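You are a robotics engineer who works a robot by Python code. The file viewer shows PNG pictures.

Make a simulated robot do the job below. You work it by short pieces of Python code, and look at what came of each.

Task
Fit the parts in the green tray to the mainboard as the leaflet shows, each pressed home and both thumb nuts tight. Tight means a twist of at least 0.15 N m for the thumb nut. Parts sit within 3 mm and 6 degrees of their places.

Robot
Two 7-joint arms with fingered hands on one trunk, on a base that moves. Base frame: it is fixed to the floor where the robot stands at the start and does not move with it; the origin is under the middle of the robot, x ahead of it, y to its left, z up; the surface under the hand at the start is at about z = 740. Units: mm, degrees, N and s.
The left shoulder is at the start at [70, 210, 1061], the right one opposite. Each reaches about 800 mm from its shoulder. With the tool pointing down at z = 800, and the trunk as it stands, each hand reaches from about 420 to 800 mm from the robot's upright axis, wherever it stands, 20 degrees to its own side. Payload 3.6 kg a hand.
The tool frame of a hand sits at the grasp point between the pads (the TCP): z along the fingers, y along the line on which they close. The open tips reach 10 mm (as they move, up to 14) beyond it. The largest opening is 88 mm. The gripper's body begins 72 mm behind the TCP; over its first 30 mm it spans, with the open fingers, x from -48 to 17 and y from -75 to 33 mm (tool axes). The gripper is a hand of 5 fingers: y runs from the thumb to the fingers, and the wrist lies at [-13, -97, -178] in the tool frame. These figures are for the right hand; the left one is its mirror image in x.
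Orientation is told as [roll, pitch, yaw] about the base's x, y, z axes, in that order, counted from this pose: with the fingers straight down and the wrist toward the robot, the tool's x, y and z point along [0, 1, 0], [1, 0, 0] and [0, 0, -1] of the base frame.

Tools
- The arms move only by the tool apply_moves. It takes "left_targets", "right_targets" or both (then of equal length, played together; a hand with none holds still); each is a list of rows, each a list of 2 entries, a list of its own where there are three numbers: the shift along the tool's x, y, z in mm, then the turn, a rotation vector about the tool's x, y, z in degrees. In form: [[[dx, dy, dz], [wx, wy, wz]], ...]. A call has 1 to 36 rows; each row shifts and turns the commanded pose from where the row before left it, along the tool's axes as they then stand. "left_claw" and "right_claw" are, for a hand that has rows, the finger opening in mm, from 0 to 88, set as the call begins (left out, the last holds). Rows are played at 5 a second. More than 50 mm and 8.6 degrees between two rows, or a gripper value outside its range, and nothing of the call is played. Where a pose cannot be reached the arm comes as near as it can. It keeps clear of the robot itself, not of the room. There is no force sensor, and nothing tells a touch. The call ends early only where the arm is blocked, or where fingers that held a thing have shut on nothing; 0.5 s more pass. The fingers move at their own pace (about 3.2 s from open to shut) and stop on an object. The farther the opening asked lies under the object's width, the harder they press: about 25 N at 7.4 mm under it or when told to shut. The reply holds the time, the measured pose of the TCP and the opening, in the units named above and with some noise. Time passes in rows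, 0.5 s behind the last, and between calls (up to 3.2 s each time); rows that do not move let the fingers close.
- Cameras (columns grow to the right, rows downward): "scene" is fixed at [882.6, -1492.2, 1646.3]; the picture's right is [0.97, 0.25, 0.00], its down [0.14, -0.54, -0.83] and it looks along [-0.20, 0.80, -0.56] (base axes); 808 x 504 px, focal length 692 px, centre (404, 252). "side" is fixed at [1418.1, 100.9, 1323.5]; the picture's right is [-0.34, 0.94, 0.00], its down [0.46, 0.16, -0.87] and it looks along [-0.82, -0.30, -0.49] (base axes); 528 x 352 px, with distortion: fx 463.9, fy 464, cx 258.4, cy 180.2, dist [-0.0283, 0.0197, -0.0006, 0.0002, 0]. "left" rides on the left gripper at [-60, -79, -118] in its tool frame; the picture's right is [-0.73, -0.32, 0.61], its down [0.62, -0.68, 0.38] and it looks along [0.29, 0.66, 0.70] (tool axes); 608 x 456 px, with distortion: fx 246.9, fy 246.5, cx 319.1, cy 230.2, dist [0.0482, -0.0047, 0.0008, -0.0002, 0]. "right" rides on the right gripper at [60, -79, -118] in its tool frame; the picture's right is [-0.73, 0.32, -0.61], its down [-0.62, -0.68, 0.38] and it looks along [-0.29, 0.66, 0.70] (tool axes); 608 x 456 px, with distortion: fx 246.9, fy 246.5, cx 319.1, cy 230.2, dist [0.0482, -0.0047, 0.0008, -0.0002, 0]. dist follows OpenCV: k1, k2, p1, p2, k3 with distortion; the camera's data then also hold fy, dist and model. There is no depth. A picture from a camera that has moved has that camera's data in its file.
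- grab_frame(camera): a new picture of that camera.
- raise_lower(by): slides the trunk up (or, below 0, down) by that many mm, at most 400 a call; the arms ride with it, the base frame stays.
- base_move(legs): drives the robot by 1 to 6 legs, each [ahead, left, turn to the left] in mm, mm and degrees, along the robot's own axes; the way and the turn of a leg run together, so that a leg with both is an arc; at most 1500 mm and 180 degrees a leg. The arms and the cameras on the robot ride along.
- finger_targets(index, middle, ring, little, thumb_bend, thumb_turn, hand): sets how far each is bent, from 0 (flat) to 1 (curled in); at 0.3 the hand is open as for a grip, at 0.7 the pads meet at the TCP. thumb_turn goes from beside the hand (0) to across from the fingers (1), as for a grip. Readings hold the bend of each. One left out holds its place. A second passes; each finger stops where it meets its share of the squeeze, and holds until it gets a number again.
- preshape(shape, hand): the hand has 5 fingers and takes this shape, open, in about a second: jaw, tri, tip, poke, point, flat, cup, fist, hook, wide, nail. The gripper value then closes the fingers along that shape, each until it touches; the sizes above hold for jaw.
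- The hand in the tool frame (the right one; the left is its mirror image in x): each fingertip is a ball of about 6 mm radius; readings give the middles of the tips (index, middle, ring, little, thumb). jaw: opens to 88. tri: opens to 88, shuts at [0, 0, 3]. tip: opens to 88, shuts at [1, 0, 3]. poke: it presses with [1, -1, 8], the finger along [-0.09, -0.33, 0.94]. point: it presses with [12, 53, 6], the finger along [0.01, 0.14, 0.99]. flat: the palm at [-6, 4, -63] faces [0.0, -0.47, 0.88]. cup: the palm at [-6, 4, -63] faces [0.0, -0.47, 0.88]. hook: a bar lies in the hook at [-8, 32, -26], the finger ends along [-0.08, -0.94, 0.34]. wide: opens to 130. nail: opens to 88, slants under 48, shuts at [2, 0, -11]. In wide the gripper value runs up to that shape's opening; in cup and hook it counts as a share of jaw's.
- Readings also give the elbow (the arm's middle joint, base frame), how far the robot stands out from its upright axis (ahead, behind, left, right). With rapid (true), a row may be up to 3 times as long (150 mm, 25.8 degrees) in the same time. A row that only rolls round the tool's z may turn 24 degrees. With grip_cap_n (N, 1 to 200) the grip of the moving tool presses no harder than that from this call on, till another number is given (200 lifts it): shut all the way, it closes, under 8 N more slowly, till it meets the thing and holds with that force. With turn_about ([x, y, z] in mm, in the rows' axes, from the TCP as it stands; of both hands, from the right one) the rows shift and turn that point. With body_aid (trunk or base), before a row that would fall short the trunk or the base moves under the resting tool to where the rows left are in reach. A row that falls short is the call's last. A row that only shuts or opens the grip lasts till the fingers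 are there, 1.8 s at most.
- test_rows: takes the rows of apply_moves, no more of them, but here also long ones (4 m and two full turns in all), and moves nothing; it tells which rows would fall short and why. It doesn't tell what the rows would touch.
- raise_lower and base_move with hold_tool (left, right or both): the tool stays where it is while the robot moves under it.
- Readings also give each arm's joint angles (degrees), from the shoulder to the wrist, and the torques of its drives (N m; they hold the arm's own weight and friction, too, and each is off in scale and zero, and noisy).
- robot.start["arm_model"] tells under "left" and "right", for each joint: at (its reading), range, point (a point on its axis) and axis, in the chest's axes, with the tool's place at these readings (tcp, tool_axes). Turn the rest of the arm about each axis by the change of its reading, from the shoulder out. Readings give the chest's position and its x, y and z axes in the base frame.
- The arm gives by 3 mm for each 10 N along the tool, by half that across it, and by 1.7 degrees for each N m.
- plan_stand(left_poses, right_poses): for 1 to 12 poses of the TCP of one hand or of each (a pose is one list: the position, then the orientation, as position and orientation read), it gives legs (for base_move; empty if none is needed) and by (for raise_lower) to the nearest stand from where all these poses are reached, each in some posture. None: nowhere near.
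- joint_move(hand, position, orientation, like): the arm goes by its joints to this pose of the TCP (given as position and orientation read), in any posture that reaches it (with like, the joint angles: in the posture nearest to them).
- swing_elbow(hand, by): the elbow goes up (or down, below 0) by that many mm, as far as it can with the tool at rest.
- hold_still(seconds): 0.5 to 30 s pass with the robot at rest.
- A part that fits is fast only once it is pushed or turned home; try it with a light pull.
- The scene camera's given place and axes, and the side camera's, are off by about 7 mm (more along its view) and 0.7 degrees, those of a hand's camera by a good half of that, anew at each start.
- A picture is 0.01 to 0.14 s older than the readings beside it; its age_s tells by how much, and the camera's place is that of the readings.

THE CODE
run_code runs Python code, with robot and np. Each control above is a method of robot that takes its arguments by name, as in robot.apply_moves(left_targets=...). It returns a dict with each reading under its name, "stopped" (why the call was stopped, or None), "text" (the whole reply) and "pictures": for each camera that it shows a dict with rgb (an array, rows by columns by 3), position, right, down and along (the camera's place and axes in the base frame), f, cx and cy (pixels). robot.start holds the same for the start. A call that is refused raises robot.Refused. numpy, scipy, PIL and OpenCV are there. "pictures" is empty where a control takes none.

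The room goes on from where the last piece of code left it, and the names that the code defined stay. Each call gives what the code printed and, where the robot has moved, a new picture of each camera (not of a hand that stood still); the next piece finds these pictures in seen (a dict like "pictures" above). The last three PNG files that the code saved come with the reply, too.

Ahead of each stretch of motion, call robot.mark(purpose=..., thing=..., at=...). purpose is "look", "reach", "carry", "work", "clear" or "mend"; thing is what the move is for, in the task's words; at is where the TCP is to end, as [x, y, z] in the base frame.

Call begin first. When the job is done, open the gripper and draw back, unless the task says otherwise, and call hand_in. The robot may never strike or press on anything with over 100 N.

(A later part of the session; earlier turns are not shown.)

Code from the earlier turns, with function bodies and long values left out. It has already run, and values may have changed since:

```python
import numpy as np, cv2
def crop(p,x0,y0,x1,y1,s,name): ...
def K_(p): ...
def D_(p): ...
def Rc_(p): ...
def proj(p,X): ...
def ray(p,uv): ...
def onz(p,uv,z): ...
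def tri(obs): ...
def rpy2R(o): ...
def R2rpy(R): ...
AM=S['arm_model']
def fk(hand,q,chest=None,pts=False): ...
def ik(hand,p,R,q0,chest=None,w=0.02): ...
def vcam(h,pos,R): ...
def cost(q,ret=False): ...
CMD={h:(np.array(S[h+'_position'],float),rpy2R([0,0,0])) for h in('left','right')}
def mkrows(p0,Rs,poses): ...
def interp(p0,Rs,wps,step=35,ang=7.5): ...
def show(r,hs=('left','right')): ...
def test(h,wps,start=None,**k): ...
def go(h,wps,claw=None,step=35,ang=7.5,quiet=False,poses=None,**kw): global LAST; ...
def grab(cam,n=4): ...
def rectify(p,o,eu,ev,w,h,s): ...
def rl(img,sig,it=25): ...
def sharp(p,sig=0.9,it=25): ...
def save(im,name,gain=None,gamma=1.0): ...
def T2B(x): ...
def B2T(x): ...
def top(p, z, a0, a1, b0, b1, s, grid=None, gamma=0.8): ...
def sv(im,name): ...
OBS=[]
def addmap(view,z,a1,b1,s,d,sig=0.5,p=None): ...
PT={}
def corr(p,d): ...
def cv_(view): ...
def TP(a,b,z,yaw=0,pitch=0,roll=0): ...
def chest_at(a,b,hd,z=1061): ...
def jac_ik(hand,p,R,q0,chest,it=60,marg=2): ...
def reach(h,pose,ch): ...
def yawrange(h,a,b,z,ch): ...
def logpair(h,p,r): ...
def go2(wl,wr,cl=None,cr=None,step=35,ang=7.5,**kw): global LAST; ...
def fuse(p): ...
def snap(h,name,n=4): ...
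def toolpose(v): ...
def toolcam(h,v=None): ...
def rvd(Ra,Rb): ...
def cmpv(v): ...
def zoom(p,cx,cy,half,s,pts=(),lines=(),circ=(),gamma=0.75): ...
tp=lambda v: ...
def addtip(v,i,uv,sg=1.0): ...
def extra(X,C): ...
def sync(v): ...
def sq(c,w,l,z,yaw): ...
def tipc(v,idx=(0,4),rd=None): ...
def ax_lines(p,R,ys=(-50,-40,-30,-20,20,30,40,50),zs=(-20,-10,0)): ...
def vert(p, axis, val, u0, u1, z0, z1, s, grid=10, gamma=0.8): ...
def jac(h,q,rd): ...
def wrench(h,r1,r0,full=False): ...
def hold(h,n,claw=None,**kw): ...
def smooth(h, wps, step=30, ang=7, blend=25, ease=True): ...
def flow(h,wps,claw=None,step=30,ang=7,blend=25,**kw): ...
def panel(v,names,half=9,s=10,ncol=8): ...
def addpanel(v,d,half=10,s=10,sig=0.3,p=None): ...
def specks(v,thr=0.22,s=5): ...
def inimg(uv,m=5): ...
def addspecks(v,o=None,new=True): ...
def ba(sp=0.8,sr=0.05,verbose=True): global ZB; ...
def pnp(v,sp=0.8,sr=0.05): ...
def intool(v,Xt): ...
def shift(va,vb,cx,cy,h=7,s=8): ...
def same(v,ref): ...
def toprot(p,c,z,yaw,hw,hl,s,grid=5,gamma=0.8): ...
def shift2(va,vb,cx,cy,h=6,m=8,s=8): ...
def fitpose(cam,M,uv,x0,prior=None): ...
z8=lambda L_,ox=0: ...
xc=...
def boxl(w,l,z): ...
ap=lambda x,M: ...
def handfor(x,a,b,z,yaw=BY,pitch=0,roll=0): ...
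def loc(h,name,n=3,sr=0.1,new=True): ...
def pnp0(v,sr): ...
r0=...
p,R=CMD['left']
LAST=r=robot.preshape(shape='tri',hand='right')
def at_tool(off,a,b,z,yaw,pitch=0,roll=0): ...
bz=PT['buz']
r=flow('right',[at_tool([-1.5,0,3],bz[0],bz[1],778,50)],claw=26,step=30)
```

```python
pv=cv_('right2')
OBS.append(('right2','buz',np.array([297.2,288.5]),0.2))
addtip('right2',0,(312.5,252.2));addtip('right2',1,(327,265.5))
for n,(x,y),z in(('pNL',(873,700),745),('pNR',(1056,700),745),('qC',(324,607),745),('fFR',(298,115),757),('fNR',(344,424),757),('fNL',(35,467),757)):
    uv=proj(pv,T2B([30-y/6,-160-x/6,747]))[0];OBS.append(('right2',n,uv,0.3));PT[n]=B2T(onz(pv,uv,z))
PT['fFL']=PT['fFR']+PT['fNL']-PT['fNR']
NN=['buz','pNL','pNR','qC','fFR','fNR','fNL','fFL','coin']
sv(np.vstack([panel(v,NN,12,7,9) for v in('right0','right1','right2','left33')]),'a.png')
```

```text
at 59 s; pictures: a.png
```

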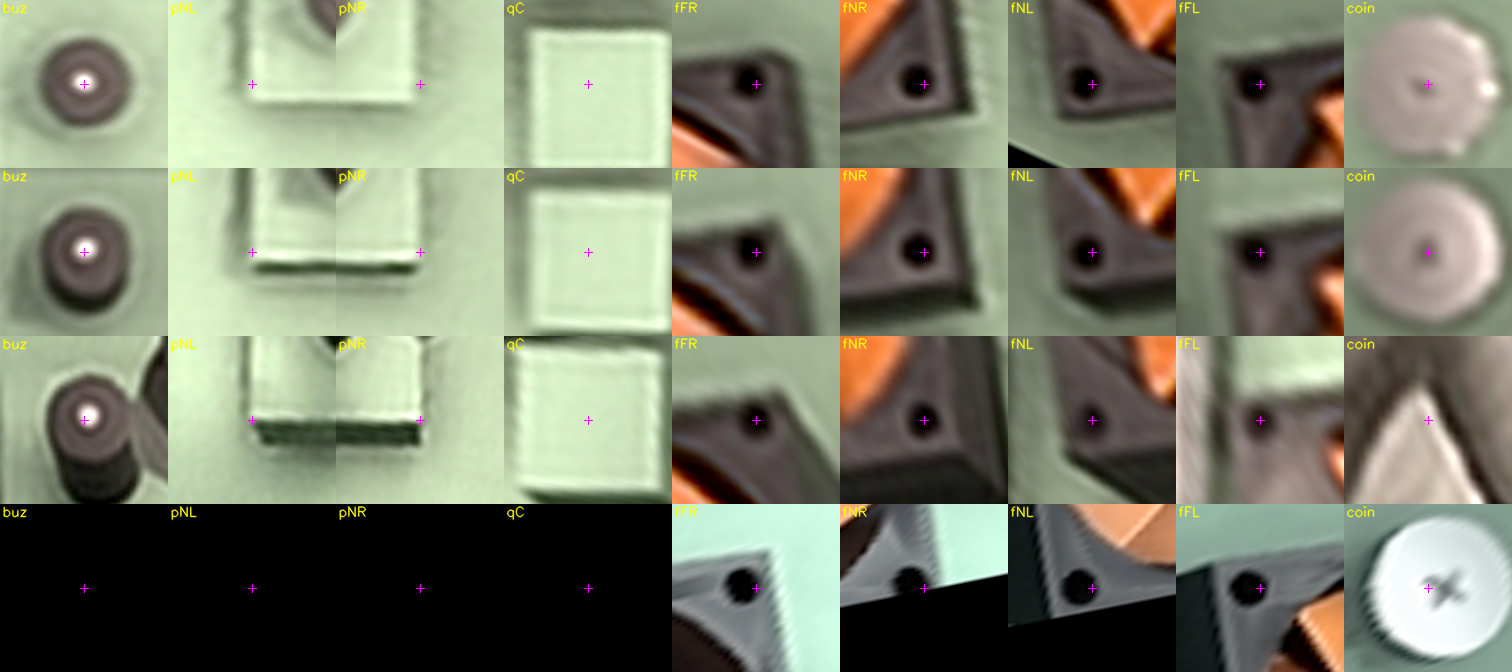

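```python
pvs={v:cv_(v) for v in('right0','right1','right2','left33')}
addpanel('right0',dict(buz=(85,82),pNL=(79,104),pNR=(80,104),qC=(95,98),fFR=(76,80),fNR=(76,81),fNL=(75,83),fFL=(77,84),coin=(80,86)),12,7,p=pvs['right0'])
addpanel('right1',dict(buz=(85,80),pNL=(80,94),pNR=(82,95),qC=(96,91),fFR=(78,81),fNR=(78,82),fNL=(79,84),fFL=(80,84),coin=(83,83)),12,7,p=pvs['right1'])
addpanel('right2',dict(fFL=(81,84)),12,7,p=pvs['right2'])
addpanel('left33',dict(fFR=(70,81),fNR=(71,79),fNL=(70,84),fFL=(72,84),coin=(100,84)),12,7,p=pvs['left33'])
OBS[:]=[o for o in OBS if o[0] not in('left27','left28','left29','left30','left31') and not(o[0]=='left3' and o[1]=='nut2')]
ba(sr=0.08);cmpv('right2');sync('right2');bz=PT['buz'];r0=LAST
r=go('right',[at_tool([-0.2,1.0,3],bz[0],bz[1],770,50),at_tool([-0.2,1.0,3],bz[0],bz[1],bz[2]-4.5,50)],step=7)
snap('right','right3',3)
sv(np.hstack([zoom(cv_('right3'),305,280,(50,55),6,circ=tipc('right3',(0,1,4)),pts=[T2B(bz)])]),'b.png')
```

```text
shift of the map [ 0.11  0.16 -0.09] ZB 762.01
left0 n41 0.14 | left1 n31 0.12 | left10 n3 0.05 | left12 n3 0.22 | left17 n3 0.12 | left2 n6 0.10 | left24 n32 0.07 | left25 n25 0.05 | left26 n27 0.08 | left3 n3 0.14 | left32 n27 0.05 | left33 n34 0.07 | left5 n2 0.11 | left8b n10 0.10 | left9 n3 0.16 | right0 n32 0.23 | right1 n51 0.19 | right2 n19 0.16 | scene0 n13 0.32 | side0 n17 0.17
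left [ 0.4   3.4  -0.91 -0.11  0.05  0.13] +- [0.34 0.33 0.78 0.07 0.07 0.07]
right [ 0.35 -2.16 -0.75 -0.06  0.24 -0.06] +- [0.39 0.42 0.87 0.08 0.08 0.08]
{'buz': [-72.7, -320.2, 761.3], 'c1': [54.8, -0.6, 767.6], 'c6': [54.6, -60.8, 767.6], 'coin': [9.0, -270.6, 745.1], 'cpu': [188.3, 133.8, 745.8], 'fFL': [-7.3, -168.8, 756.3], 'fFR': [-0.1, -216.9, 756.0], 'fNL': [-55.5, -175.9, 756.1], 'fNR': [-48.3, -224.1, 756.0], 'frFL': [104.2, 89.1, 750.4], 'hold': [-20.0, -118.4, 762.5], 'hsL': [174.9, -36.9, 746.1], 'hsR': [151.8, -138.2, 746.1], 'kFL': [35.8, -8.0, 766.5], 'kFR': [35.8, -53.1, 766.5], 'kNL': [-8.4, -8.1, 766.5], 'kNR': [-8.6, -52.9, 766.5], 'nut1': [169.1, 53.9, 774.8], 'nut2': [169.0, 4.0, 774.8], 'pNL': [-88.1, -305.0, 749.4], 'pNR': [-88.2, -335.4, 749.6], 'qC': [-71.8, -214.8, 748.2], 'sFL': [85.2, 68.4, 762.5], 'sFR': [84.3, -129.8, 762.5], 'sNL': [-86.8, 68.8, 762.6], 'sNR': [-87.9, -129.1, 762.6], 'tri': [-12.9, -3.7, 762.4]}
right2 tool(T) [ -72.85 -319.17  779.62] read [ 0.24  0.57 -0.02] [ 0.04 -0.   -0.01] cam [ 0.16 -0.96  0.52] [-0.11  0.03 -0.  ] cmd [-1.41 -0.11  1.38] [-0.09 -0.16  0.09]
t 60.0 stopped None
right pos [396.5, -243.2, 760.5] ori [0.1, 0.0, 31.0] gap 26.6 | cmd [ 396.5 -244.7  759.8] [ 0.   0.  31.1]
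   q [-62.5, 123.9, 28.6, 136.5, 29.6, -25.8, 62.6] tau [7.5, 3.05, 2.68, 0.78, -0.08, 0.21, -0.02]
   tips [[6.9, 19.1, 3.0], [-6.3, 19.0, 3.2], [-20.6, -5.9, -46.1], [-29.6, -7.1, -52.1], [-0.4, -18.7, 2.7]]
at 60 s; pictures: scene, right, side, b.png
```

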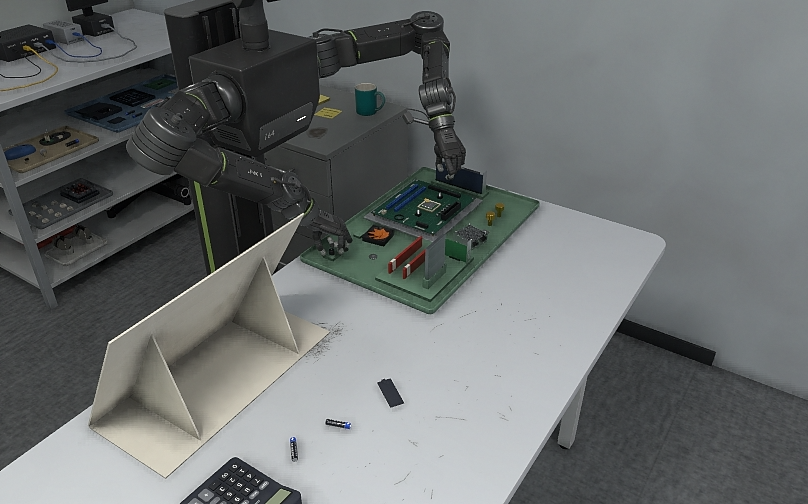

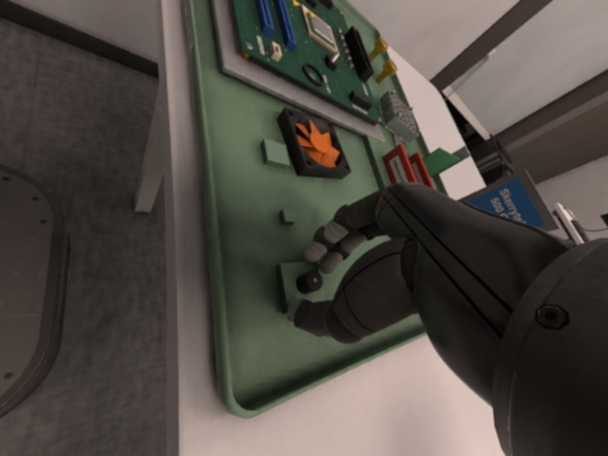

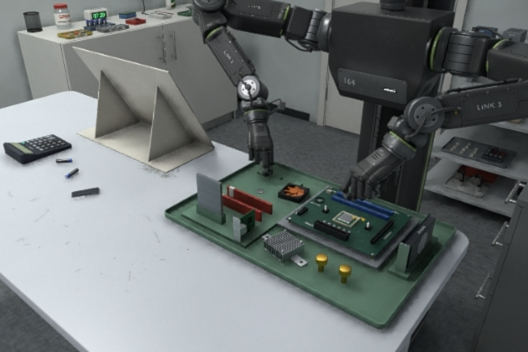

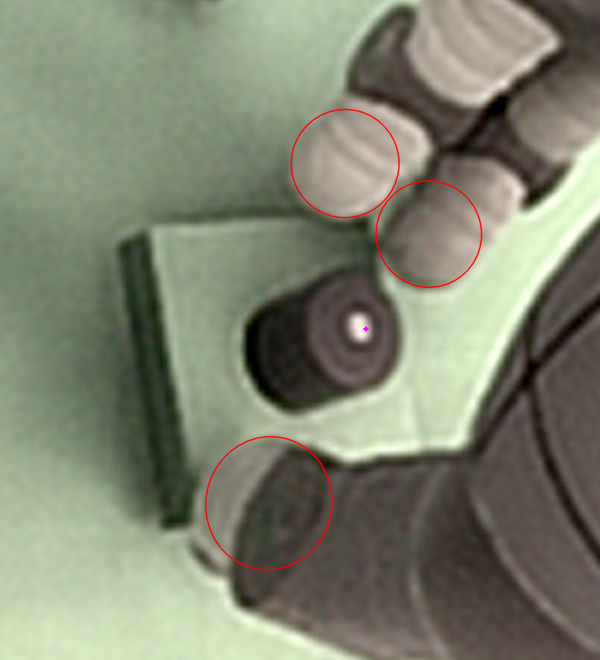

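```python
print(wrench('right',LAST,r0))
r=go('right',None,poses=[at_tool([-0.2,1.0,3],bz[0],bz[1],bz[2]-3.8,50)]*6,claw=0,grip_cap_n=12);print(wrench('right',r,r0))
snap('right','right4',4)
NN=['buz','pNL','pNR','qC','fFR','fNR','fNL','fFL']
sv(panel('right4',NN,12,7,9),'a.png')
sv(np.hstack([zoom(cv_('right4'),305,280,(50,55),6,circ=tipc('right4',(0,1,4)),pts=[T2B(bz)])]),'b.png')
```

```text
[0.65 1.52 1.22]
t 63.3 stopped None
right pos [397.0, -245.8, 761.1] ori [0.1, 0.0, 31.0] gap 7.1 | cmd [ 396.5 -244.7  760.5] [ 0.   0.  31.1]
   q [-61.5, 124.8, 27.4, 136.5, 28.6, -25.3, 64.2] tau [7.85, 4.16, 3.75, 2.53, 0.03, 0.92, 0.09]
   tips [[6.5, 9.3, 3.0], [-8.2, -1.2, 1.7], [-21.1, -3.8, -55.2], [-31.6, -4.1, -59.6], [1.1, -10.3, 0.3]]
[ 3.04 -0.34 -2.6 ]
at 63 s; pictures: scene, right, side, a.png, b.png
```

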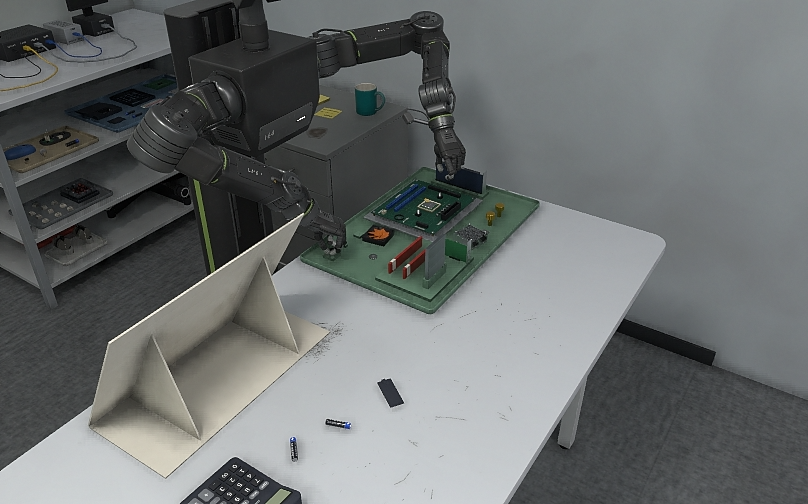

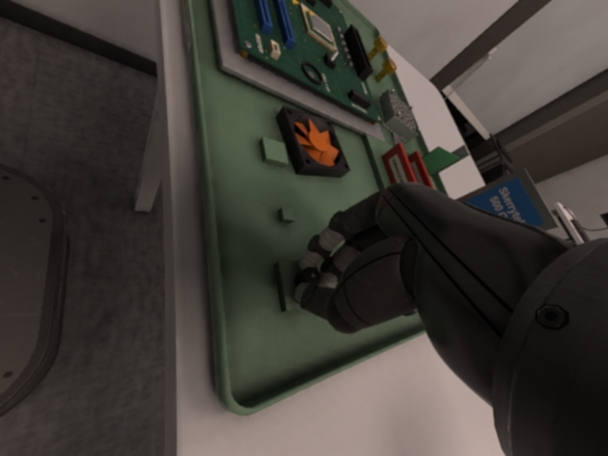

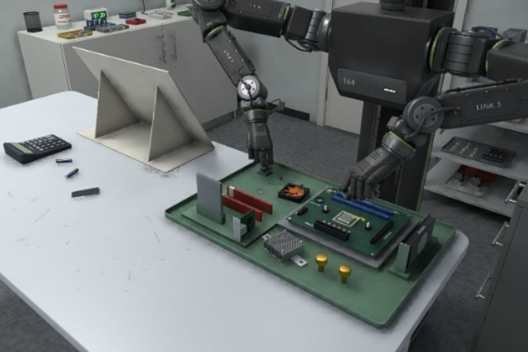

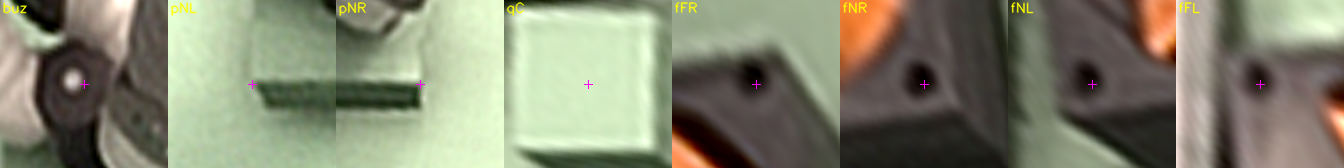

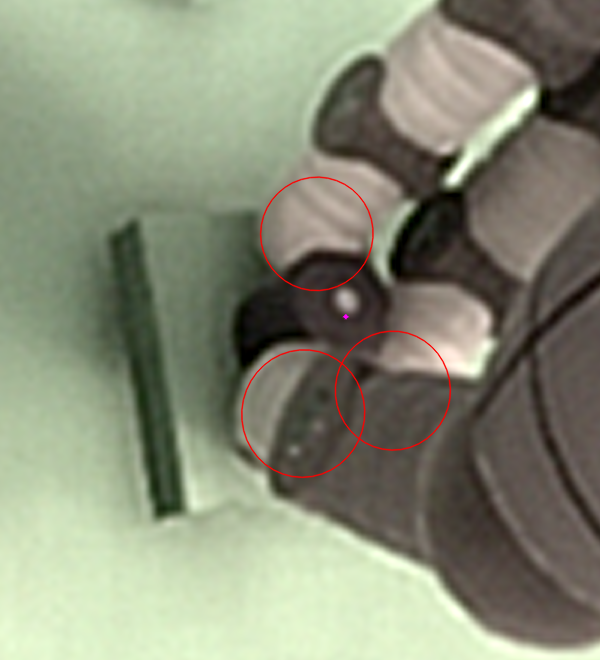

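```python
robot.mark(purpose='carry',thing='buzzer',at=T2B([-64,-119,781]).round().tolist())
r=go('right',None,poses=[at_tool([-0.2,1.0,3],bz[0],bz[1],bz[2]-3.8+d,50) for d in(0,2,5,9,14,19)],grip_cap_n=7);print(wrench('right',r,r0))
loc('right','right5',6);snap('side','side6',6);snap('scene','scene6',6)
sv(panel('right5',NN,12,7,9),'a.png')
c=T2B(bz+[0,0,12])
sv(np.hstack([zoom(cv_('right5'),305,280,(30,30),10,gamma=0.6)]+[zoom(cv_(v),*proj(cv_(v),c)[0],(12.5,15),20) for v in('side6','scene6')]),'b.png')
```

```text
t 65.0 stopped None
right pos [397.8, -243.1, 779.4] ori [0.2, 0.0, 31.0] gap 5.4 | cmd [ 396.5 -244.7  779.5] [ 0.   0.  31.1]
   q [-55.8, 125.6, 25.1, 138.2, 32.6, -24.4, 63.3] tau [8.93, 4.52, 3.2, 0.69, -0.01, 0.39, -0.08]
   tips [[6.9, 9.3, 3.0], [-7.7, -0.6, 2.0], [-21.1, -3.8, -55.2], [-31.6, -4.1, -59.6], [0.0, -11.3, 2.2]]
[ 0.74  1.31 -0.68]
right5 pnp n 11 rms px 0.13
right5 tool(T) [ -73.67 -320.4   779.69] read [ 0.83  1.51 -0.29] [ 0.05  0.02 -0.05] cam [-0.62 -0.71  0.01] [-0.01 -0.   -0.03] cmd [ 0.17 -0.44 -0.24] [-0.08 -0.14  0.05]
at 65 s; pictures: scene, right, side, a.png, b.png
```

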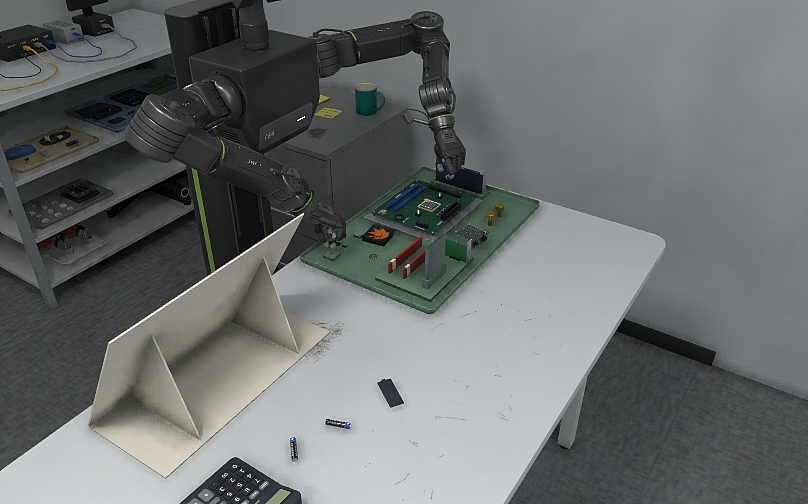

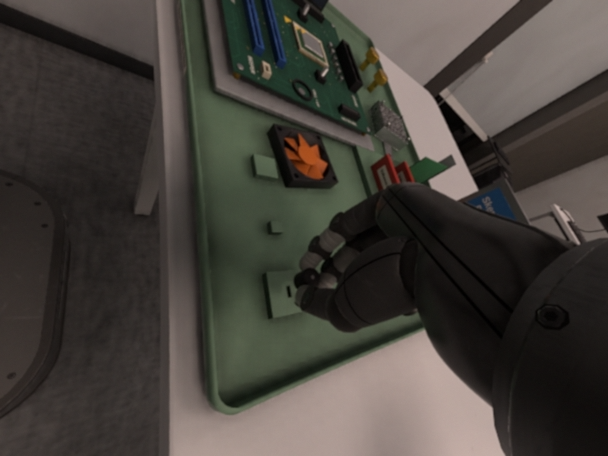

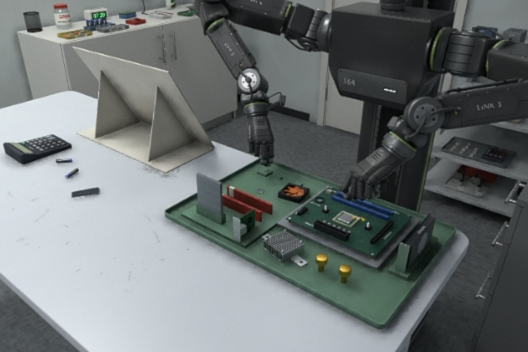

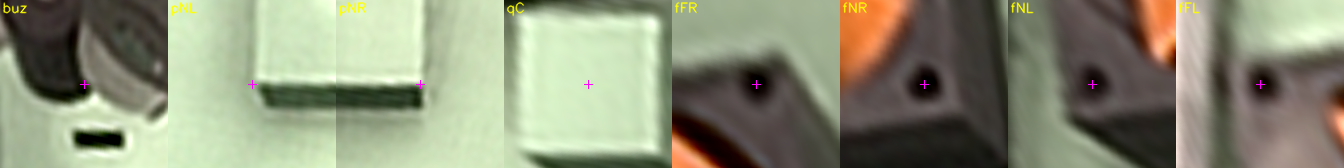

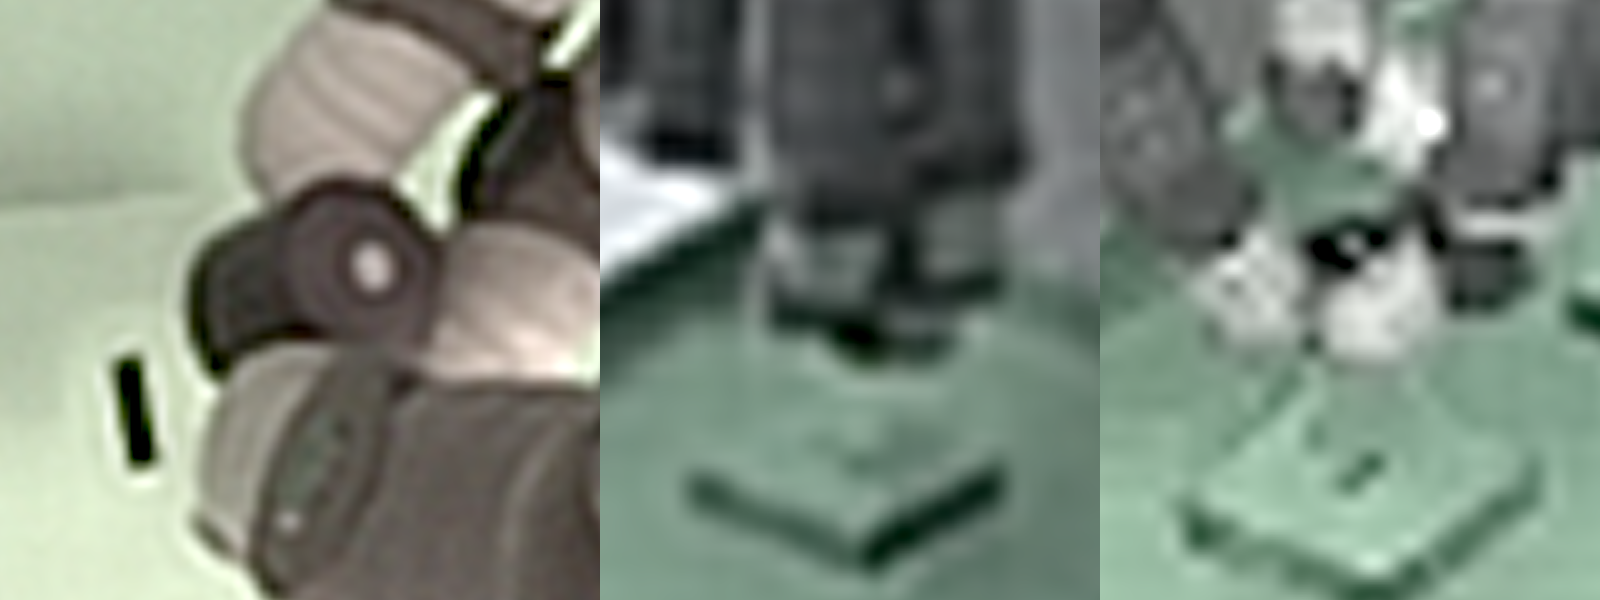

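```python
PT['bsk']=np.array([-63.9,-120.5,767.5])
sv(np.hstack([panel(v,['bsk'],12,12) for v in('left33','left26','left24','right1','right5')]),'a.png')
dot5=np.array([311.9,276.6]);tc=toolcam('right');bt=onz(tc,dot5,-0.8);print('buzzer top in tool',bt)
sync('right5')
r=flow('right',[at_tool(bt,-70,-290,795,51),at_tool(bt,-64,-135,797,54),at_tool(bt,-63.9,-120.5,790,54)],step=26,blend=15);r0=r
loc('right','right6',6);snap('left','left33b',4);same('left33b','left33')
print(shift2('right5','right6',311.9,276.6,4,s=16),shift2('right5','right6',316,277,7,s=16))
c=T2B([-64,-120.5,778])
sv(np.hstack([zoom(cv_('right6'),303,280,(30,30),12,gamma=0.6),zoom(cv_('left33b'),*proj(cv_('left33b'),c)[0],30,12,gamma=0.6)]),'b.png')
```

```text
buzzer top in tool [ 2.12  1.06 -0.8 ]
t: 66.8
left_position: [602.0, 33.3, 836.1]
left_orientation: [-0.1, 0.1, -53.7]
left_finger_gap: 29.7
left_shape: nail
left_bend: [0.65, 0.93, 0.95, 0.96, 0.48, 1.0]
left_fingertips: [[-1.0, 20.4, -9.7], [7.1, -2.4, -40.0], [21.5, -5.8, -45.5], [31.8, -6.5, -51.9], [-0.1, -20.8, -11.1]]
left_joint angles: [101.7, 62.0, -112.4, 122.6, 67.3, -44.6, 35.3]
left_joint torques: [11.46, -2.06, 5.68, -0.18, -0.14, 0.47, -0.17]
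left_elbow: [467.4, 393.2, 1084.3]
right_position: [440.7, -137.2, 795.6]
right_orientation: [-0.1, -0.2, 33.9]
right_finger_gap: 5.3
right_shape: tri
right_bend: [0.67, 0.72, 1.0, 1.0, 0.65, 1.0]
right_fingertips: [[6.9, 9.3, 3.0], [-7.7, -0.6, 2.0], [-21.1, -3.8, -55.2], [-31.6, -4.1, -59.6], [0.0, -11.3, 2.2]]
right_joint angles: [-67.0, 146.1, 46.0, 134.8, 36.1, -35.6, 77.2]
right_joint torques: [10.33, 1.2, 4.04, 0.44, -0.21, 0.24, 0.0]
right_elbow: [286.3, -428.4, 1142.4]
right hand out of reach, approached as far as the arm can: row 6 (row 6: joint 1, 2 at its end (1 is at the shoulder); short by 7.0 mm and 0.0 degrees)
right joints allow a turn about the tool's z of: [0.0, -10.0]
trunk travel left (down, up): [-594.0, 346.0]
robot x, y, heading: [98.8, 25.3, -18.6]
stands out: [525.0, 267.0, 540.0, 439.0]
chest position: [96.3, 22.1, 1057.3]
chest axes: [[0.9479, -0.3186, -0.0025], [0.3186, 0.9479, -0.0003], [0.0025, -0.0005, 1.0]]
t 66.8 stopped None
right pos [440.7, -137.2, 795.6] ori [-0.1, -0.2, 33.9] gap 5.3 | cmd [470.9 -60.6 789.2] [ 0.   0.  35.1]
   q [-67.0, 146.1, 46.0, 134.8, 36.1, -35.6, 77.2] tau [10.33, 1.2, 4.04, 0.44, -0.21, 0.24, 0.0]
   tips [[6.9, 9.3, 3.0], [-7.7, -0.6, 2.0], [-21.1, -3.8, -55.2], [-31.6, -4.1, -59.6], [0.0, -11.3, 2.2]]
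right6 pnp n 25 rms px 0.13
right6 tool(T) [ -66.03 -204.74  795.91] read [-0.52 -0.06 -0.31] [0.09 0.08 0.13] cam [ 0.16 -0.43  0.61] [-0.04  0.    0.09] cmd [ 3.22 82.14 -6.71] [-0.01  0.28  1.33]
(array([-0.69, -0.06]), 0.994) (array([-0.94,  0.  ]), 0.891)
at 67 s; pictures: scene, right, side, a.png, b.png
```

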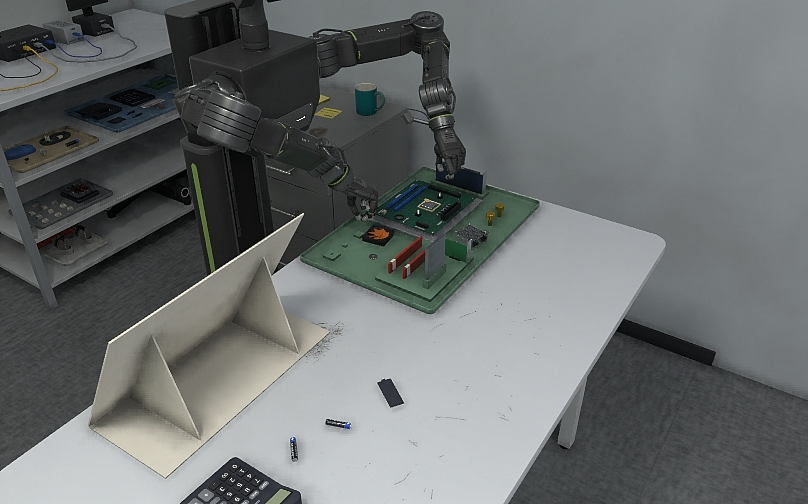

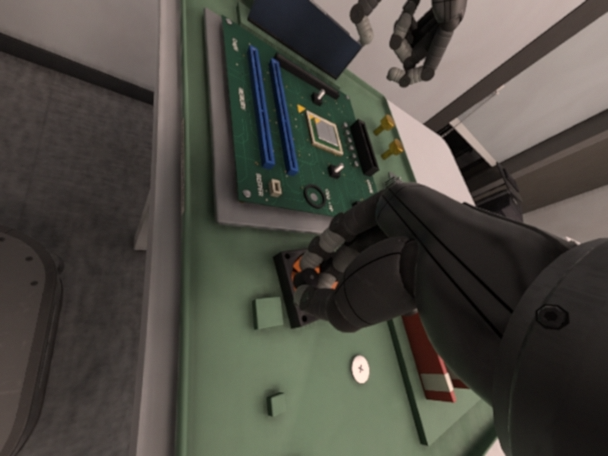

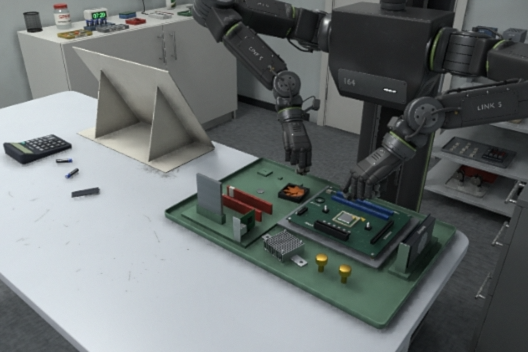

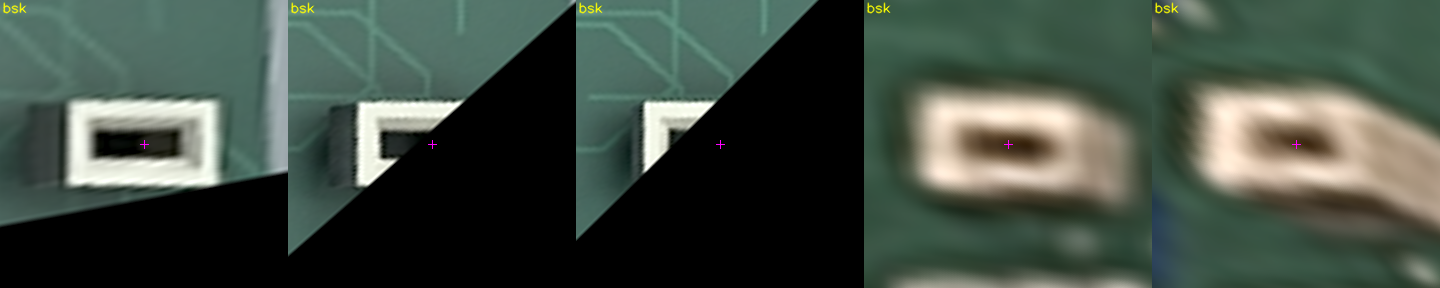

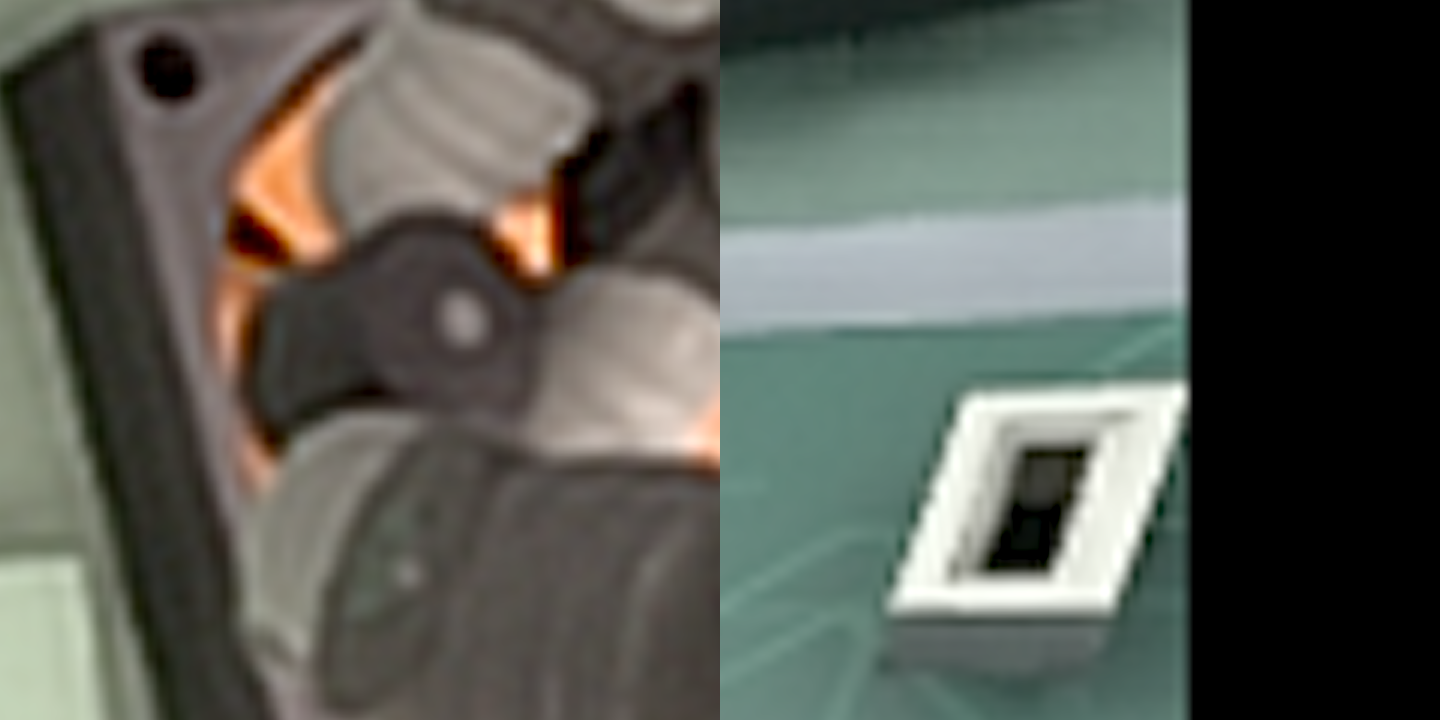

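```python
sync('right6')
def chest_now(): return (np.array(LAST['chest position']),np.array(LAST['chest axes']).T)
ch=chest_now();qn=np.array(LAST['right_joint angles'])
def manifold(h,pose,ch,n=60,seed=1):
    rg=np.array(AM[h]['range']);g=np.random.default_rng(seed);out=[]
    for i in range(n):
        q,e,P_=jac_ik(h,*pose,g.uniform(rg[:,0],rg[:,1]),ch,it=80)
        if e<1:out.append(q)
    return out
import warnings;warnings.filterwarnings('ignore')
for zs in(830,860):
    ps=TP(-66,-210,zs,53);q0,e,_=jac_ik('right',*ps,qn,ch,marg=0.5);print(zs,q0.round(),e)
    pe=at_tool(bt,-63.9,-120.5,zs,54);res_=[]
    for q1 in manifold('right',pe,ch):
        tr=[fk('right',q0+(q1-q0)*t,ch,True) for t in np.linspace(0,1,21)];Pp=B2T(np.array([t[0] for t in tr]))
        dev=np.linalg.norm(Pp-np.linspace(Pp[0],Pp[-1],21),axis=1).max();res_.append((dev,q1.round(),Pp.min(0).round(),Pp.max(0).round(),B2T(tr[-1][2][3]).round()))
    res_.sort(key=lambda r:r[0])
    for r_ in res_[:12:2]:print(r_)
t=test('right',[at_tool(bt,-63.9,-120.5,790,54)])
```

```text
830 [-58. 146.  44. 136.  45. -31.  74.] 0.08792695208235873
(np.float64(266.6485890480149), array([  80.,   30.,  -91.,  127., -128.,   65., -130.]), array([ -91., -389.,  829.]), array([  42., -123.,  962.]), array([ -99., -501., 1008.]))
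(np.float64(288.26395102537117), array([ 125.,   11., -134.,  127.,   41.,  -28.,   95.]), array([ -93., -452.,  829.]), array([ 29., -67., 918.]), array([-113., -414., 1215.]))
(np.float64(307.7238773454328), array([ 104.,   25., -114.,  127.,   53.,  -47.,   67.]), array([ -66., -474.,  829.]), array([  19., -115.,  890.]), array([ -91., -479., 1116.]))
(np.float64(315.36075766017694), array([ 119.,   16., -129.,  127., -133.,   33.,  -96.]), array([-121., -435.,  829.]), array([ 57., -65., 999.]), array([-103., -438., 1188.]))
(np.float64(315.8059611683166), array([  92.,   29., -103.,  127.,   53.,  -56.,   58.]), array([ -66., -482.,  829.]), array([  15., -123.,  886.]), array([ -92., -495., 1063.]))
(np.float64(320.20473810363814), array([ 87.,  29., -97., 127.,  53., -60.,  54.]), array([ -66., -486.,  825.]), array([  16., -123.,  884.]), array([ -94., -499., 1039.]))
860 [-50. 146.  43. 137.  54. -28.  70.] 0.011848778725172406
(np.float64(241.19190904845942), array([  68.,   27.,  -73.,  128., -126.,   79., -139.]), array([ -92., -357.,  859.]), array([  32., -123.,  999.]), array([-107., -490.,  958.]))
(np.float64(265.9234103597865), array([  86.,   30.,  -90.,  128., -122.,   65., -129.]), array([ -92., -380.,  859.]), array([  40., -123., 1006.]), array([ -95., -501., 1038.]))
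(np.float64(275.4597209647739), array([ 143.,   -2., -145.,  128.,    6.,  -14.,  145.]), array([-138., -422.,  859.]), array([  44.,  -21., 1016.]), array([-173., -344., 1288.]))
(np.float64(294.0336514550761), array([ 108.,   26., -112.,  128.,   60.,  -47.,   64.]), array([ -66., -456.,  859.]), array([  23., -116.,  927.]), array([ -98., -483., 1136.]))
(np.float64(300.77881558048256), array([  97.,   29., -101.,  128.,   59.,  -56.,   57.]), array([ -66., -464.,  859.]), array([  20., -123.,  923.]), array([ -94., -496., 1087.]))
(np.float64(305.67291384678373), array([ 90.,  30., -94., 128.,  59., -62.,  53.]), array([ -66., -469.,  859.]), array([  17., -123.,  920.]), array([ -94., -500., 1056.]))
right hand would fall short: row 1 (row 1: joint 1, 2 at its end (1 is at the shoulder); short by 82.0 mm and 2.0 degrees; another posture of the arm reaches the last pose; with body_aid the robot looks for a place from which the rows are in reach)
right fingertips at the last pose, as now bent (base frame): [[474.0, -50.0, 786.0], [475.0, -68.0, 786.0], [479.0, -81.0, 844.0], [485.0, -89.0, 848.0], [462.0, -67.0, 787.0]]
at 67 s; pictures: scene, side
```

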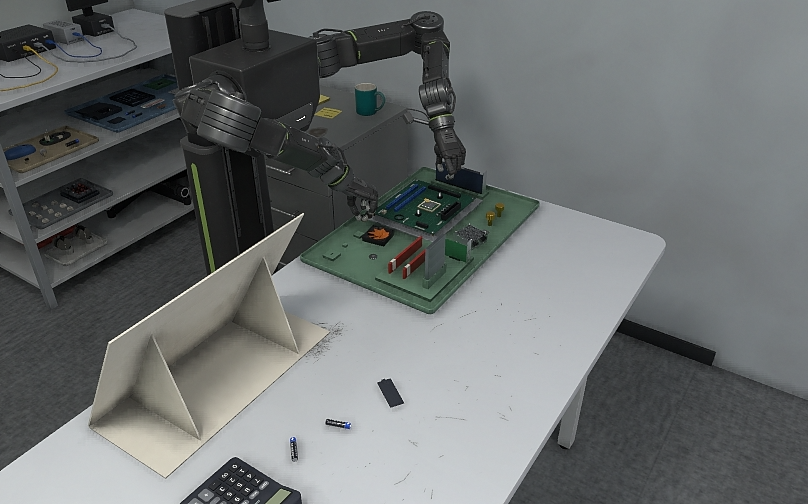

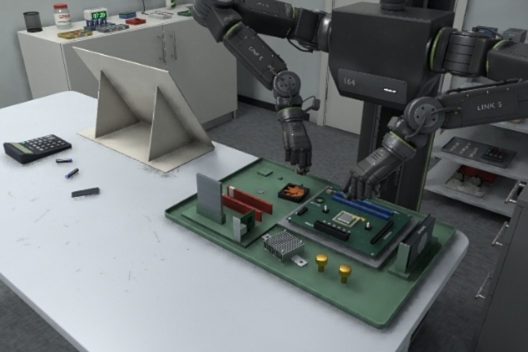

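```python
ps=TP(-66,-320,860,53);q0,e,_=jac_ik('right',*ps,[-45,130,28,139,55,-24,58],ch,marg=0.5);print(q0.round(),e)
pe=at_tool(bt,-63.9,-130,850,54);q1,e,_=jac_ik('right',*pe,[97,30,-103,128,57,-54,58],ch);print(q1.round(),e)
dmax=0
for t in np.linspace(0,1,9):
    p,R,PP=fk('right',q0+(q1-q0)*t,ch,True);u=pe[0]-ps[0];s_=np.clip((p-ps[0])@u/(u@u),0,1);d=np.linalg.norm(p-ps[0]-s_*u);dmax=max(d,dmax)
    print(B2T(p).round(),R2rpy(R).round(),'wrist',B2T(PP[5]).round(),'elbow',B2T(PP[3]).round(),round(d))
t=test('right',[ps])
if dmax<190 and t['text'].startswith('every'):
    r=flow('right',[ps],step=32)
    try:
        LAST=r=robot.joint_move(hand='right',position=pe[0].tolist(),orientation=R2rpy(pe[1]).tolist(),like=q1.tolist());CMD['right']=pe;show(r,('right',));print(r['text'][-400:])
    except robot.Refused as e: print('refused',e)
    loc('right','right7',6)
    print(shift2('right5','right7',311.9,276.6,4,s=16))
    sv(np.hstack([zoom(cv_(v),303,280,(30,30),10,gamma=0.6) for v in('right5','right7')]),'b.png')
```

```text
[-31. 135.  14. 139.  67. -12.  41.] 0.04889102601070171
[  97.   30. -103.  129.   58.  -54.   57.] 0.0514098130284163
[ -66. -320.  860.] [-0. -0. 34.] wrist [-114. -405. 1038.] elbow [-235. -584. 1235.] 0
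[ -36. -392.  883.] [-0. -6. 16.] wrist [-122. -468. 1050.] elbow [-304. -634. 1209.] 81
[ -27. -426.  884.] [  7. -10.   3.] wrist [-133. -504. 1039.] elbow [-347. -667. 1152.] 115
[ -20. -413.  872.] [ 16. -12.  -4.] wrist [-130. -506. 1015.] elbow [-355. -681. 1082.] 104
[ -12. -359.  863.] [ 25. -12.  -4.] wrist [-114. -475.  995.] elbow [-324. -677. 1020.] 67
[ -12. -282.  864.] [ 29. -12.   2.] wrist [ -93. -418.  991.] elbow [-266. -654.  984.] 54
[ -27. -204.  869.] [ 26. -10.  14.] wrist [ -83. -346. 1003.] elbow [-196. -615.  985.] 40
[ -51. -149.  865.] [16. -7. 26.] wrist [ -90. -275. 1019.] elbow [-134. -564. 1021.] 19
[ -63. -132.  849.] [ 0. -0. 35.] wrist [-110. -218. 1027.] elbow [ -97. -504. 1086.] 0
every row is in reach
right fingertips at the last pose, as now bent (base frame): [[408.0, -236.0, 857.0], [409.0, -254.0, 857.0], [413.0, -267.0, 915.0], [418.0, -275.0, 919.0], [395.0, -253.0, 858.0]]
t 68.7 stopped None
right pos [403.9, -247.0, 860.6] ori [0.0, -0.1, 34.2] gap 6.0 | cmd [ 403.9 -246.4  860. ] [ 0.   0.  34.1]
   q [-29.1, 139.6, 11.3, 139.8, 53.9, -7.8, 56.5] tau [8.43, 5.14, 2.66, -1.14, 0.11, 0.4, 0.01]
   tips [[8.5, 9.2, 3.2], [-8.1, -0.8, 2.4], [-21.2, -3.4, -55.6], [-31.6, -4.1, -59.6], [0.0, -11.3, 2.2]]
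refused it found no way there; nothing moved
right7 pnp n 19 rms px 0.14
right7 tool(T) [ -66.54 -320.17  860.22] read [ 0.74 -0.43  0.38] [ 0.01 -0.03  0.02] cam [ 0.33 -0.52 -0.03] [0.04 0.04 0.03] cmd [ 0.54  0.17 -0.22] [-0.07  0.03 -0.08]
(array([-0.56, -0.31]), 0.994)
at 69 s; pictures: scene, right, side, b.png
```

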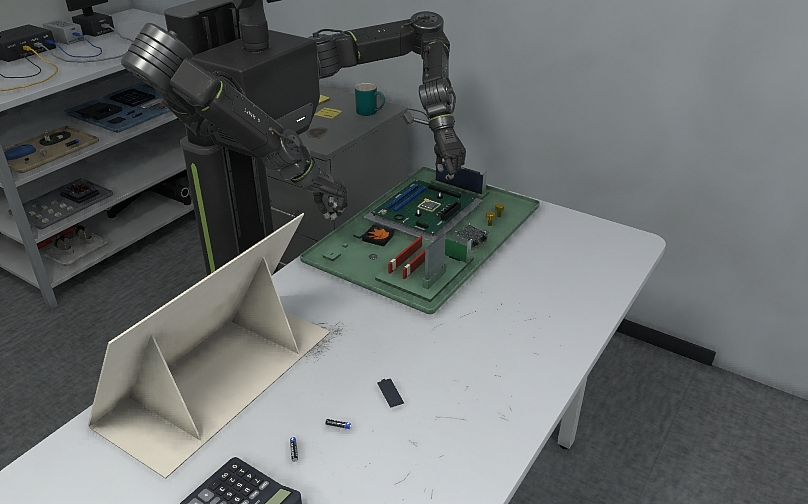

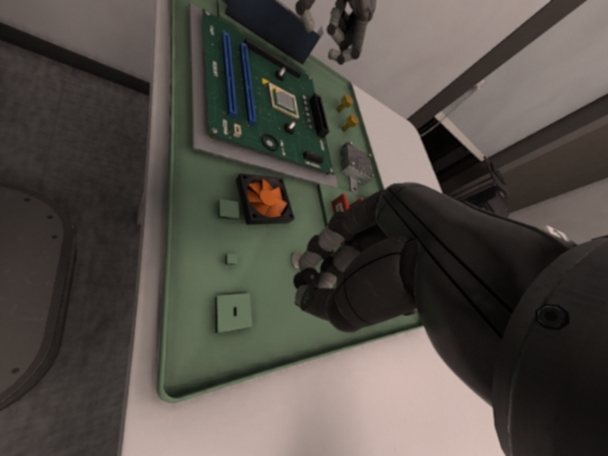

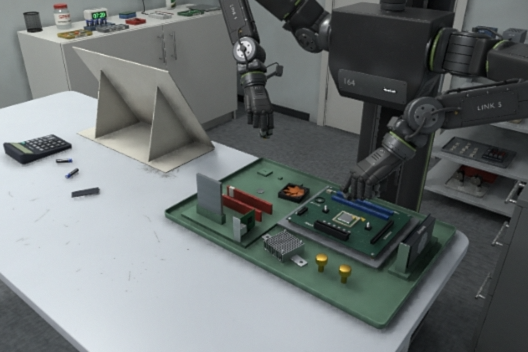

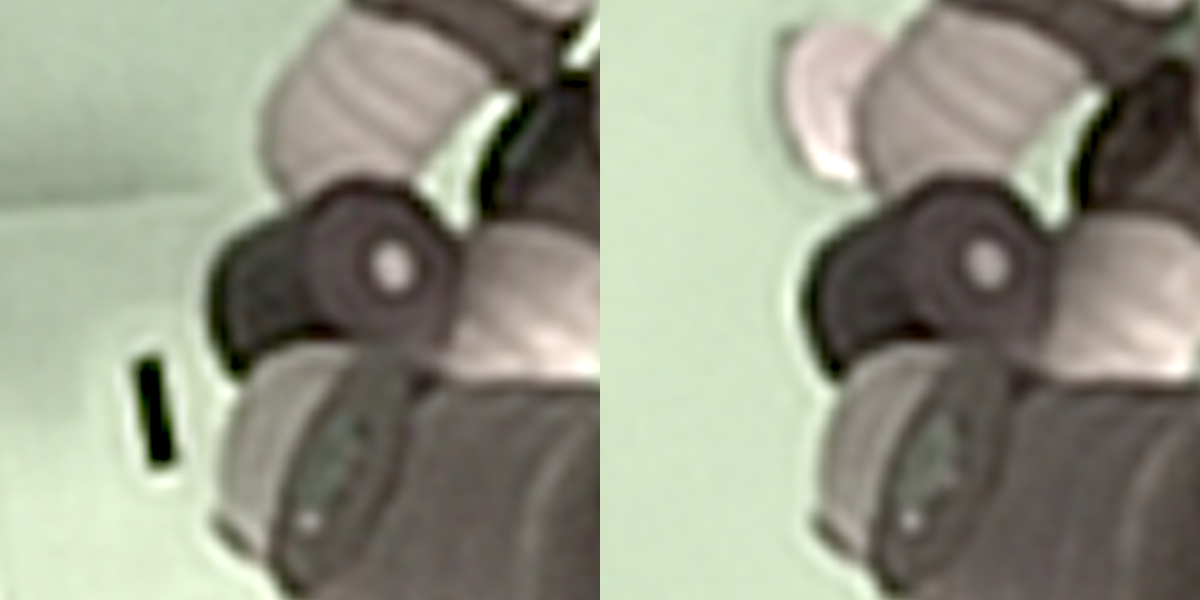

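```python
ch=chest_now();done=False
for (a,b,z,yw) in[(-64,-150,860,54),(-64,-180,860,54),(-50,-200,880,54),(-40,-240,880,54),(-30,-280,880,45),(-20,-300,880,30)]:
    pe=TP(a,b,z,yw)
    for seed in([97,30,-103,128,57,-54,58],[70,35,-75,130,45,-65,55]):
        q1,e,_=jac_ik('right',*pe,seed,ch)
        if e>1:continue
        try:
            LAST=r=robot.joint_move(hand='right',position=pe[0].tolist(),orientation=R2rpy(pe[1]).tolist(),like=q1.tolist());CMD['right']=pe;done=True;print((a,b,z,yw),q1.round());show(r,('right',));print(r['text'][-300:]);break
        except robot.Refused as e: print((a,b,z,yw),q1.round(),'refused',e)
    if done:break
```

```text
(-64, -150, 860, 54) [  99.   35. -103.  131.   60.  -54.   55.] refused it found no way there; nothing moved
(-64, -150, 860, 54) [ 76.  35. -80. 131.  58. -71.  43.] refused it found no way there; nothing moved
(-64, -180, 860, 54) [ 100.   41. -105.  134.   61.  -52.   51.] refused it found no way there; nothing moved
(-64, -180, 860, 54) [ 76.  42. -80. 134.  60. -69.  40.] refused it found no way there; nothing moved
(-50, -200, 880, 54) [ 104.   45. -105.  133.   69.  -50.   43.] refused it found no way there; nothing moved
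(-50, -200, 880, 54) [ 78.  46. -77. 133.  66. -68.  35.] refused it found no way there; nothing moved
(-40, -240, 880, 54) [ 105.   53. -107.  133.   74.  -48.   33.] refused it found no way there; nothing moved
(-40, -240, 880, 54) [ 78.  54. -76. 133.  71. -64.  27.] refused it found no way there; nothing moved
(-30, -280, 880, 45) [ 106.   60. -107.  134.   71.  -50.   37.] refused it found no way there; nothing moved
(-30, -280, 880, 45) [ 76.  60. -74. 134.  69. -65.  31.] refused it found no way there; nothing moved
(-20, -300, 880, 30) [ 104.   61. -106.  136.   63.  -58.   54.] refused it found no way there; nothing moved
(-20, -300, 880, 30) [ 74.  61. -72. 136.  61. -71.  46.]
t 73.0 stopped None
right pos [454.8, -243.6, 879.5] ori [-0.2, 0.1, 10.8] gap 3.6 | cmd [ 453.9 -242.3  880. ] [ 0.   0.  11.1]
   q [73.8, 60.7, -71.9, 136.5, 60.8, -72.4, 47.1] tau [9.47, 1.97, 4.42, 0.54, -0.14, 0.5, 0.02]
   tips [[6.9, 9.0, 2.9], [-7.6, 0.6, 2.3], [-20.0, -3.9, -54.5], [-30.5, -4.7, -58.2], [0.0, -11.3, 2.2]]
 0.02]
right_elbow: [173.4, -491.6, 1021.1]
trunk travel left (down, up): [-594.0, 346.0]
robot x, y, heading: [98.8, 25.3, -18.6]
stands out: [525.0, 267.0, 539.0, 531.0]
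chest position: [96.7, 23.4, 1057.9]
chest axes: [[0.9479, -0.3186, -0.0025], [0.3186, 0.9479, -0.0001], [0.0024, -0.0007, 1.0]]
at 73 s; pictures: scene, right, side
```

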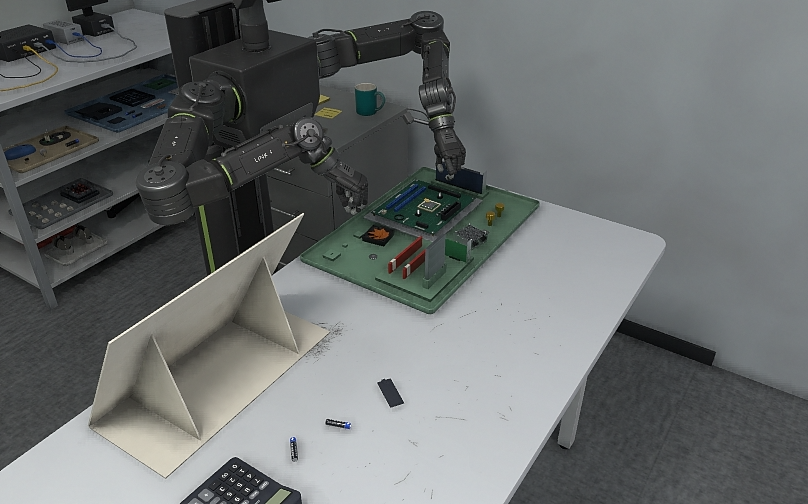

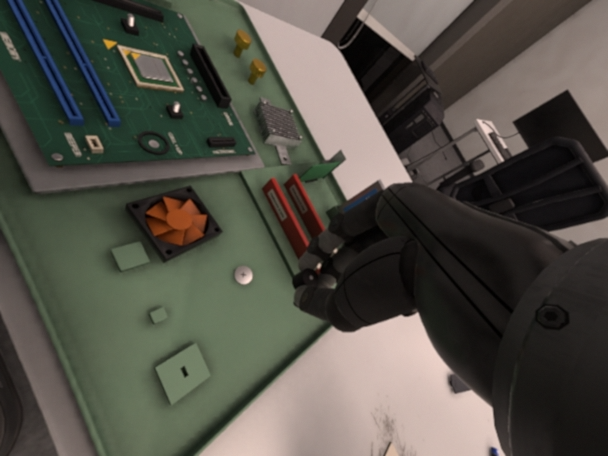

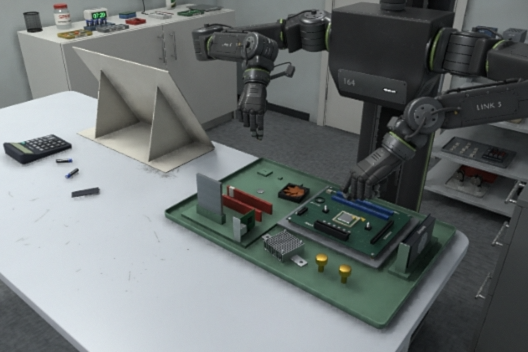

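```python
loc('right','right8',6);sync('right8');snap('side','side7',8);snap('scene','scene7',8);snap('left','left33c',4);same('left33c','left33')
print(shift2('right5','right8',311.9,276.6,4,s=16))
p,R=CMD['right'];c=p+R@(bt+[0,0,10])
print(proj(cv_('left33'),c),[(z,proj(cv_('left33'),T2B([a,b,z])).round()) for a,b,z in[(-35,-230,860),(-45,-180,840),(-55,-150,820),(-64,-120,800),(-64,-120,780)]])
sv(np.hstack([zoom(cv_('right8'),303,280,(25,25),10,gamma=0.6)]+[zoom(cv_(v),*proj(cv_(v),c)[0],12.5,20) for v in('side7','scene7')]),'b.png')
t=test('right',[at_tool(bt,-63.9,-120.5,790,54),at_tool(bt,-63.9,-120.5,770,54)])
```

```text
right8 pnp n 29 rms px 0.11
right8 tool(T) [ -19.55 -300.23  880.2 ] read [ 0.8  -0.67 -0.7 ] [ 0.04 -0.12 -0.06] cam [-0.86 -1.4  -0.36] [-0.01 -0.08  0.01] cmd [-0.45  0.23 -0.2 ] [ 0.26 -0.11  0.24]
(array([-1.5 ,  0.44]), 0.988)
[[ 609.28 -297.15]] [(860, array([[ 611., -190.]])), (840, array([[601., -60.]])), (820, array([[605.,  28.]])), (800, array([[606., 110.]])), (780, array([[599., 136.]]))]
every row is in reach
right fingertips at the last pose, as now bent (base frame): [[473.0, -49.0, 767.0], [475.0, -66.0, 767.0], [479.0, -79.0, 824.0], [484.0, -88.0, 828.0], [461.0, -66.0, 768.0]]
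at 73 s; pictures: scene, side, b.png
```

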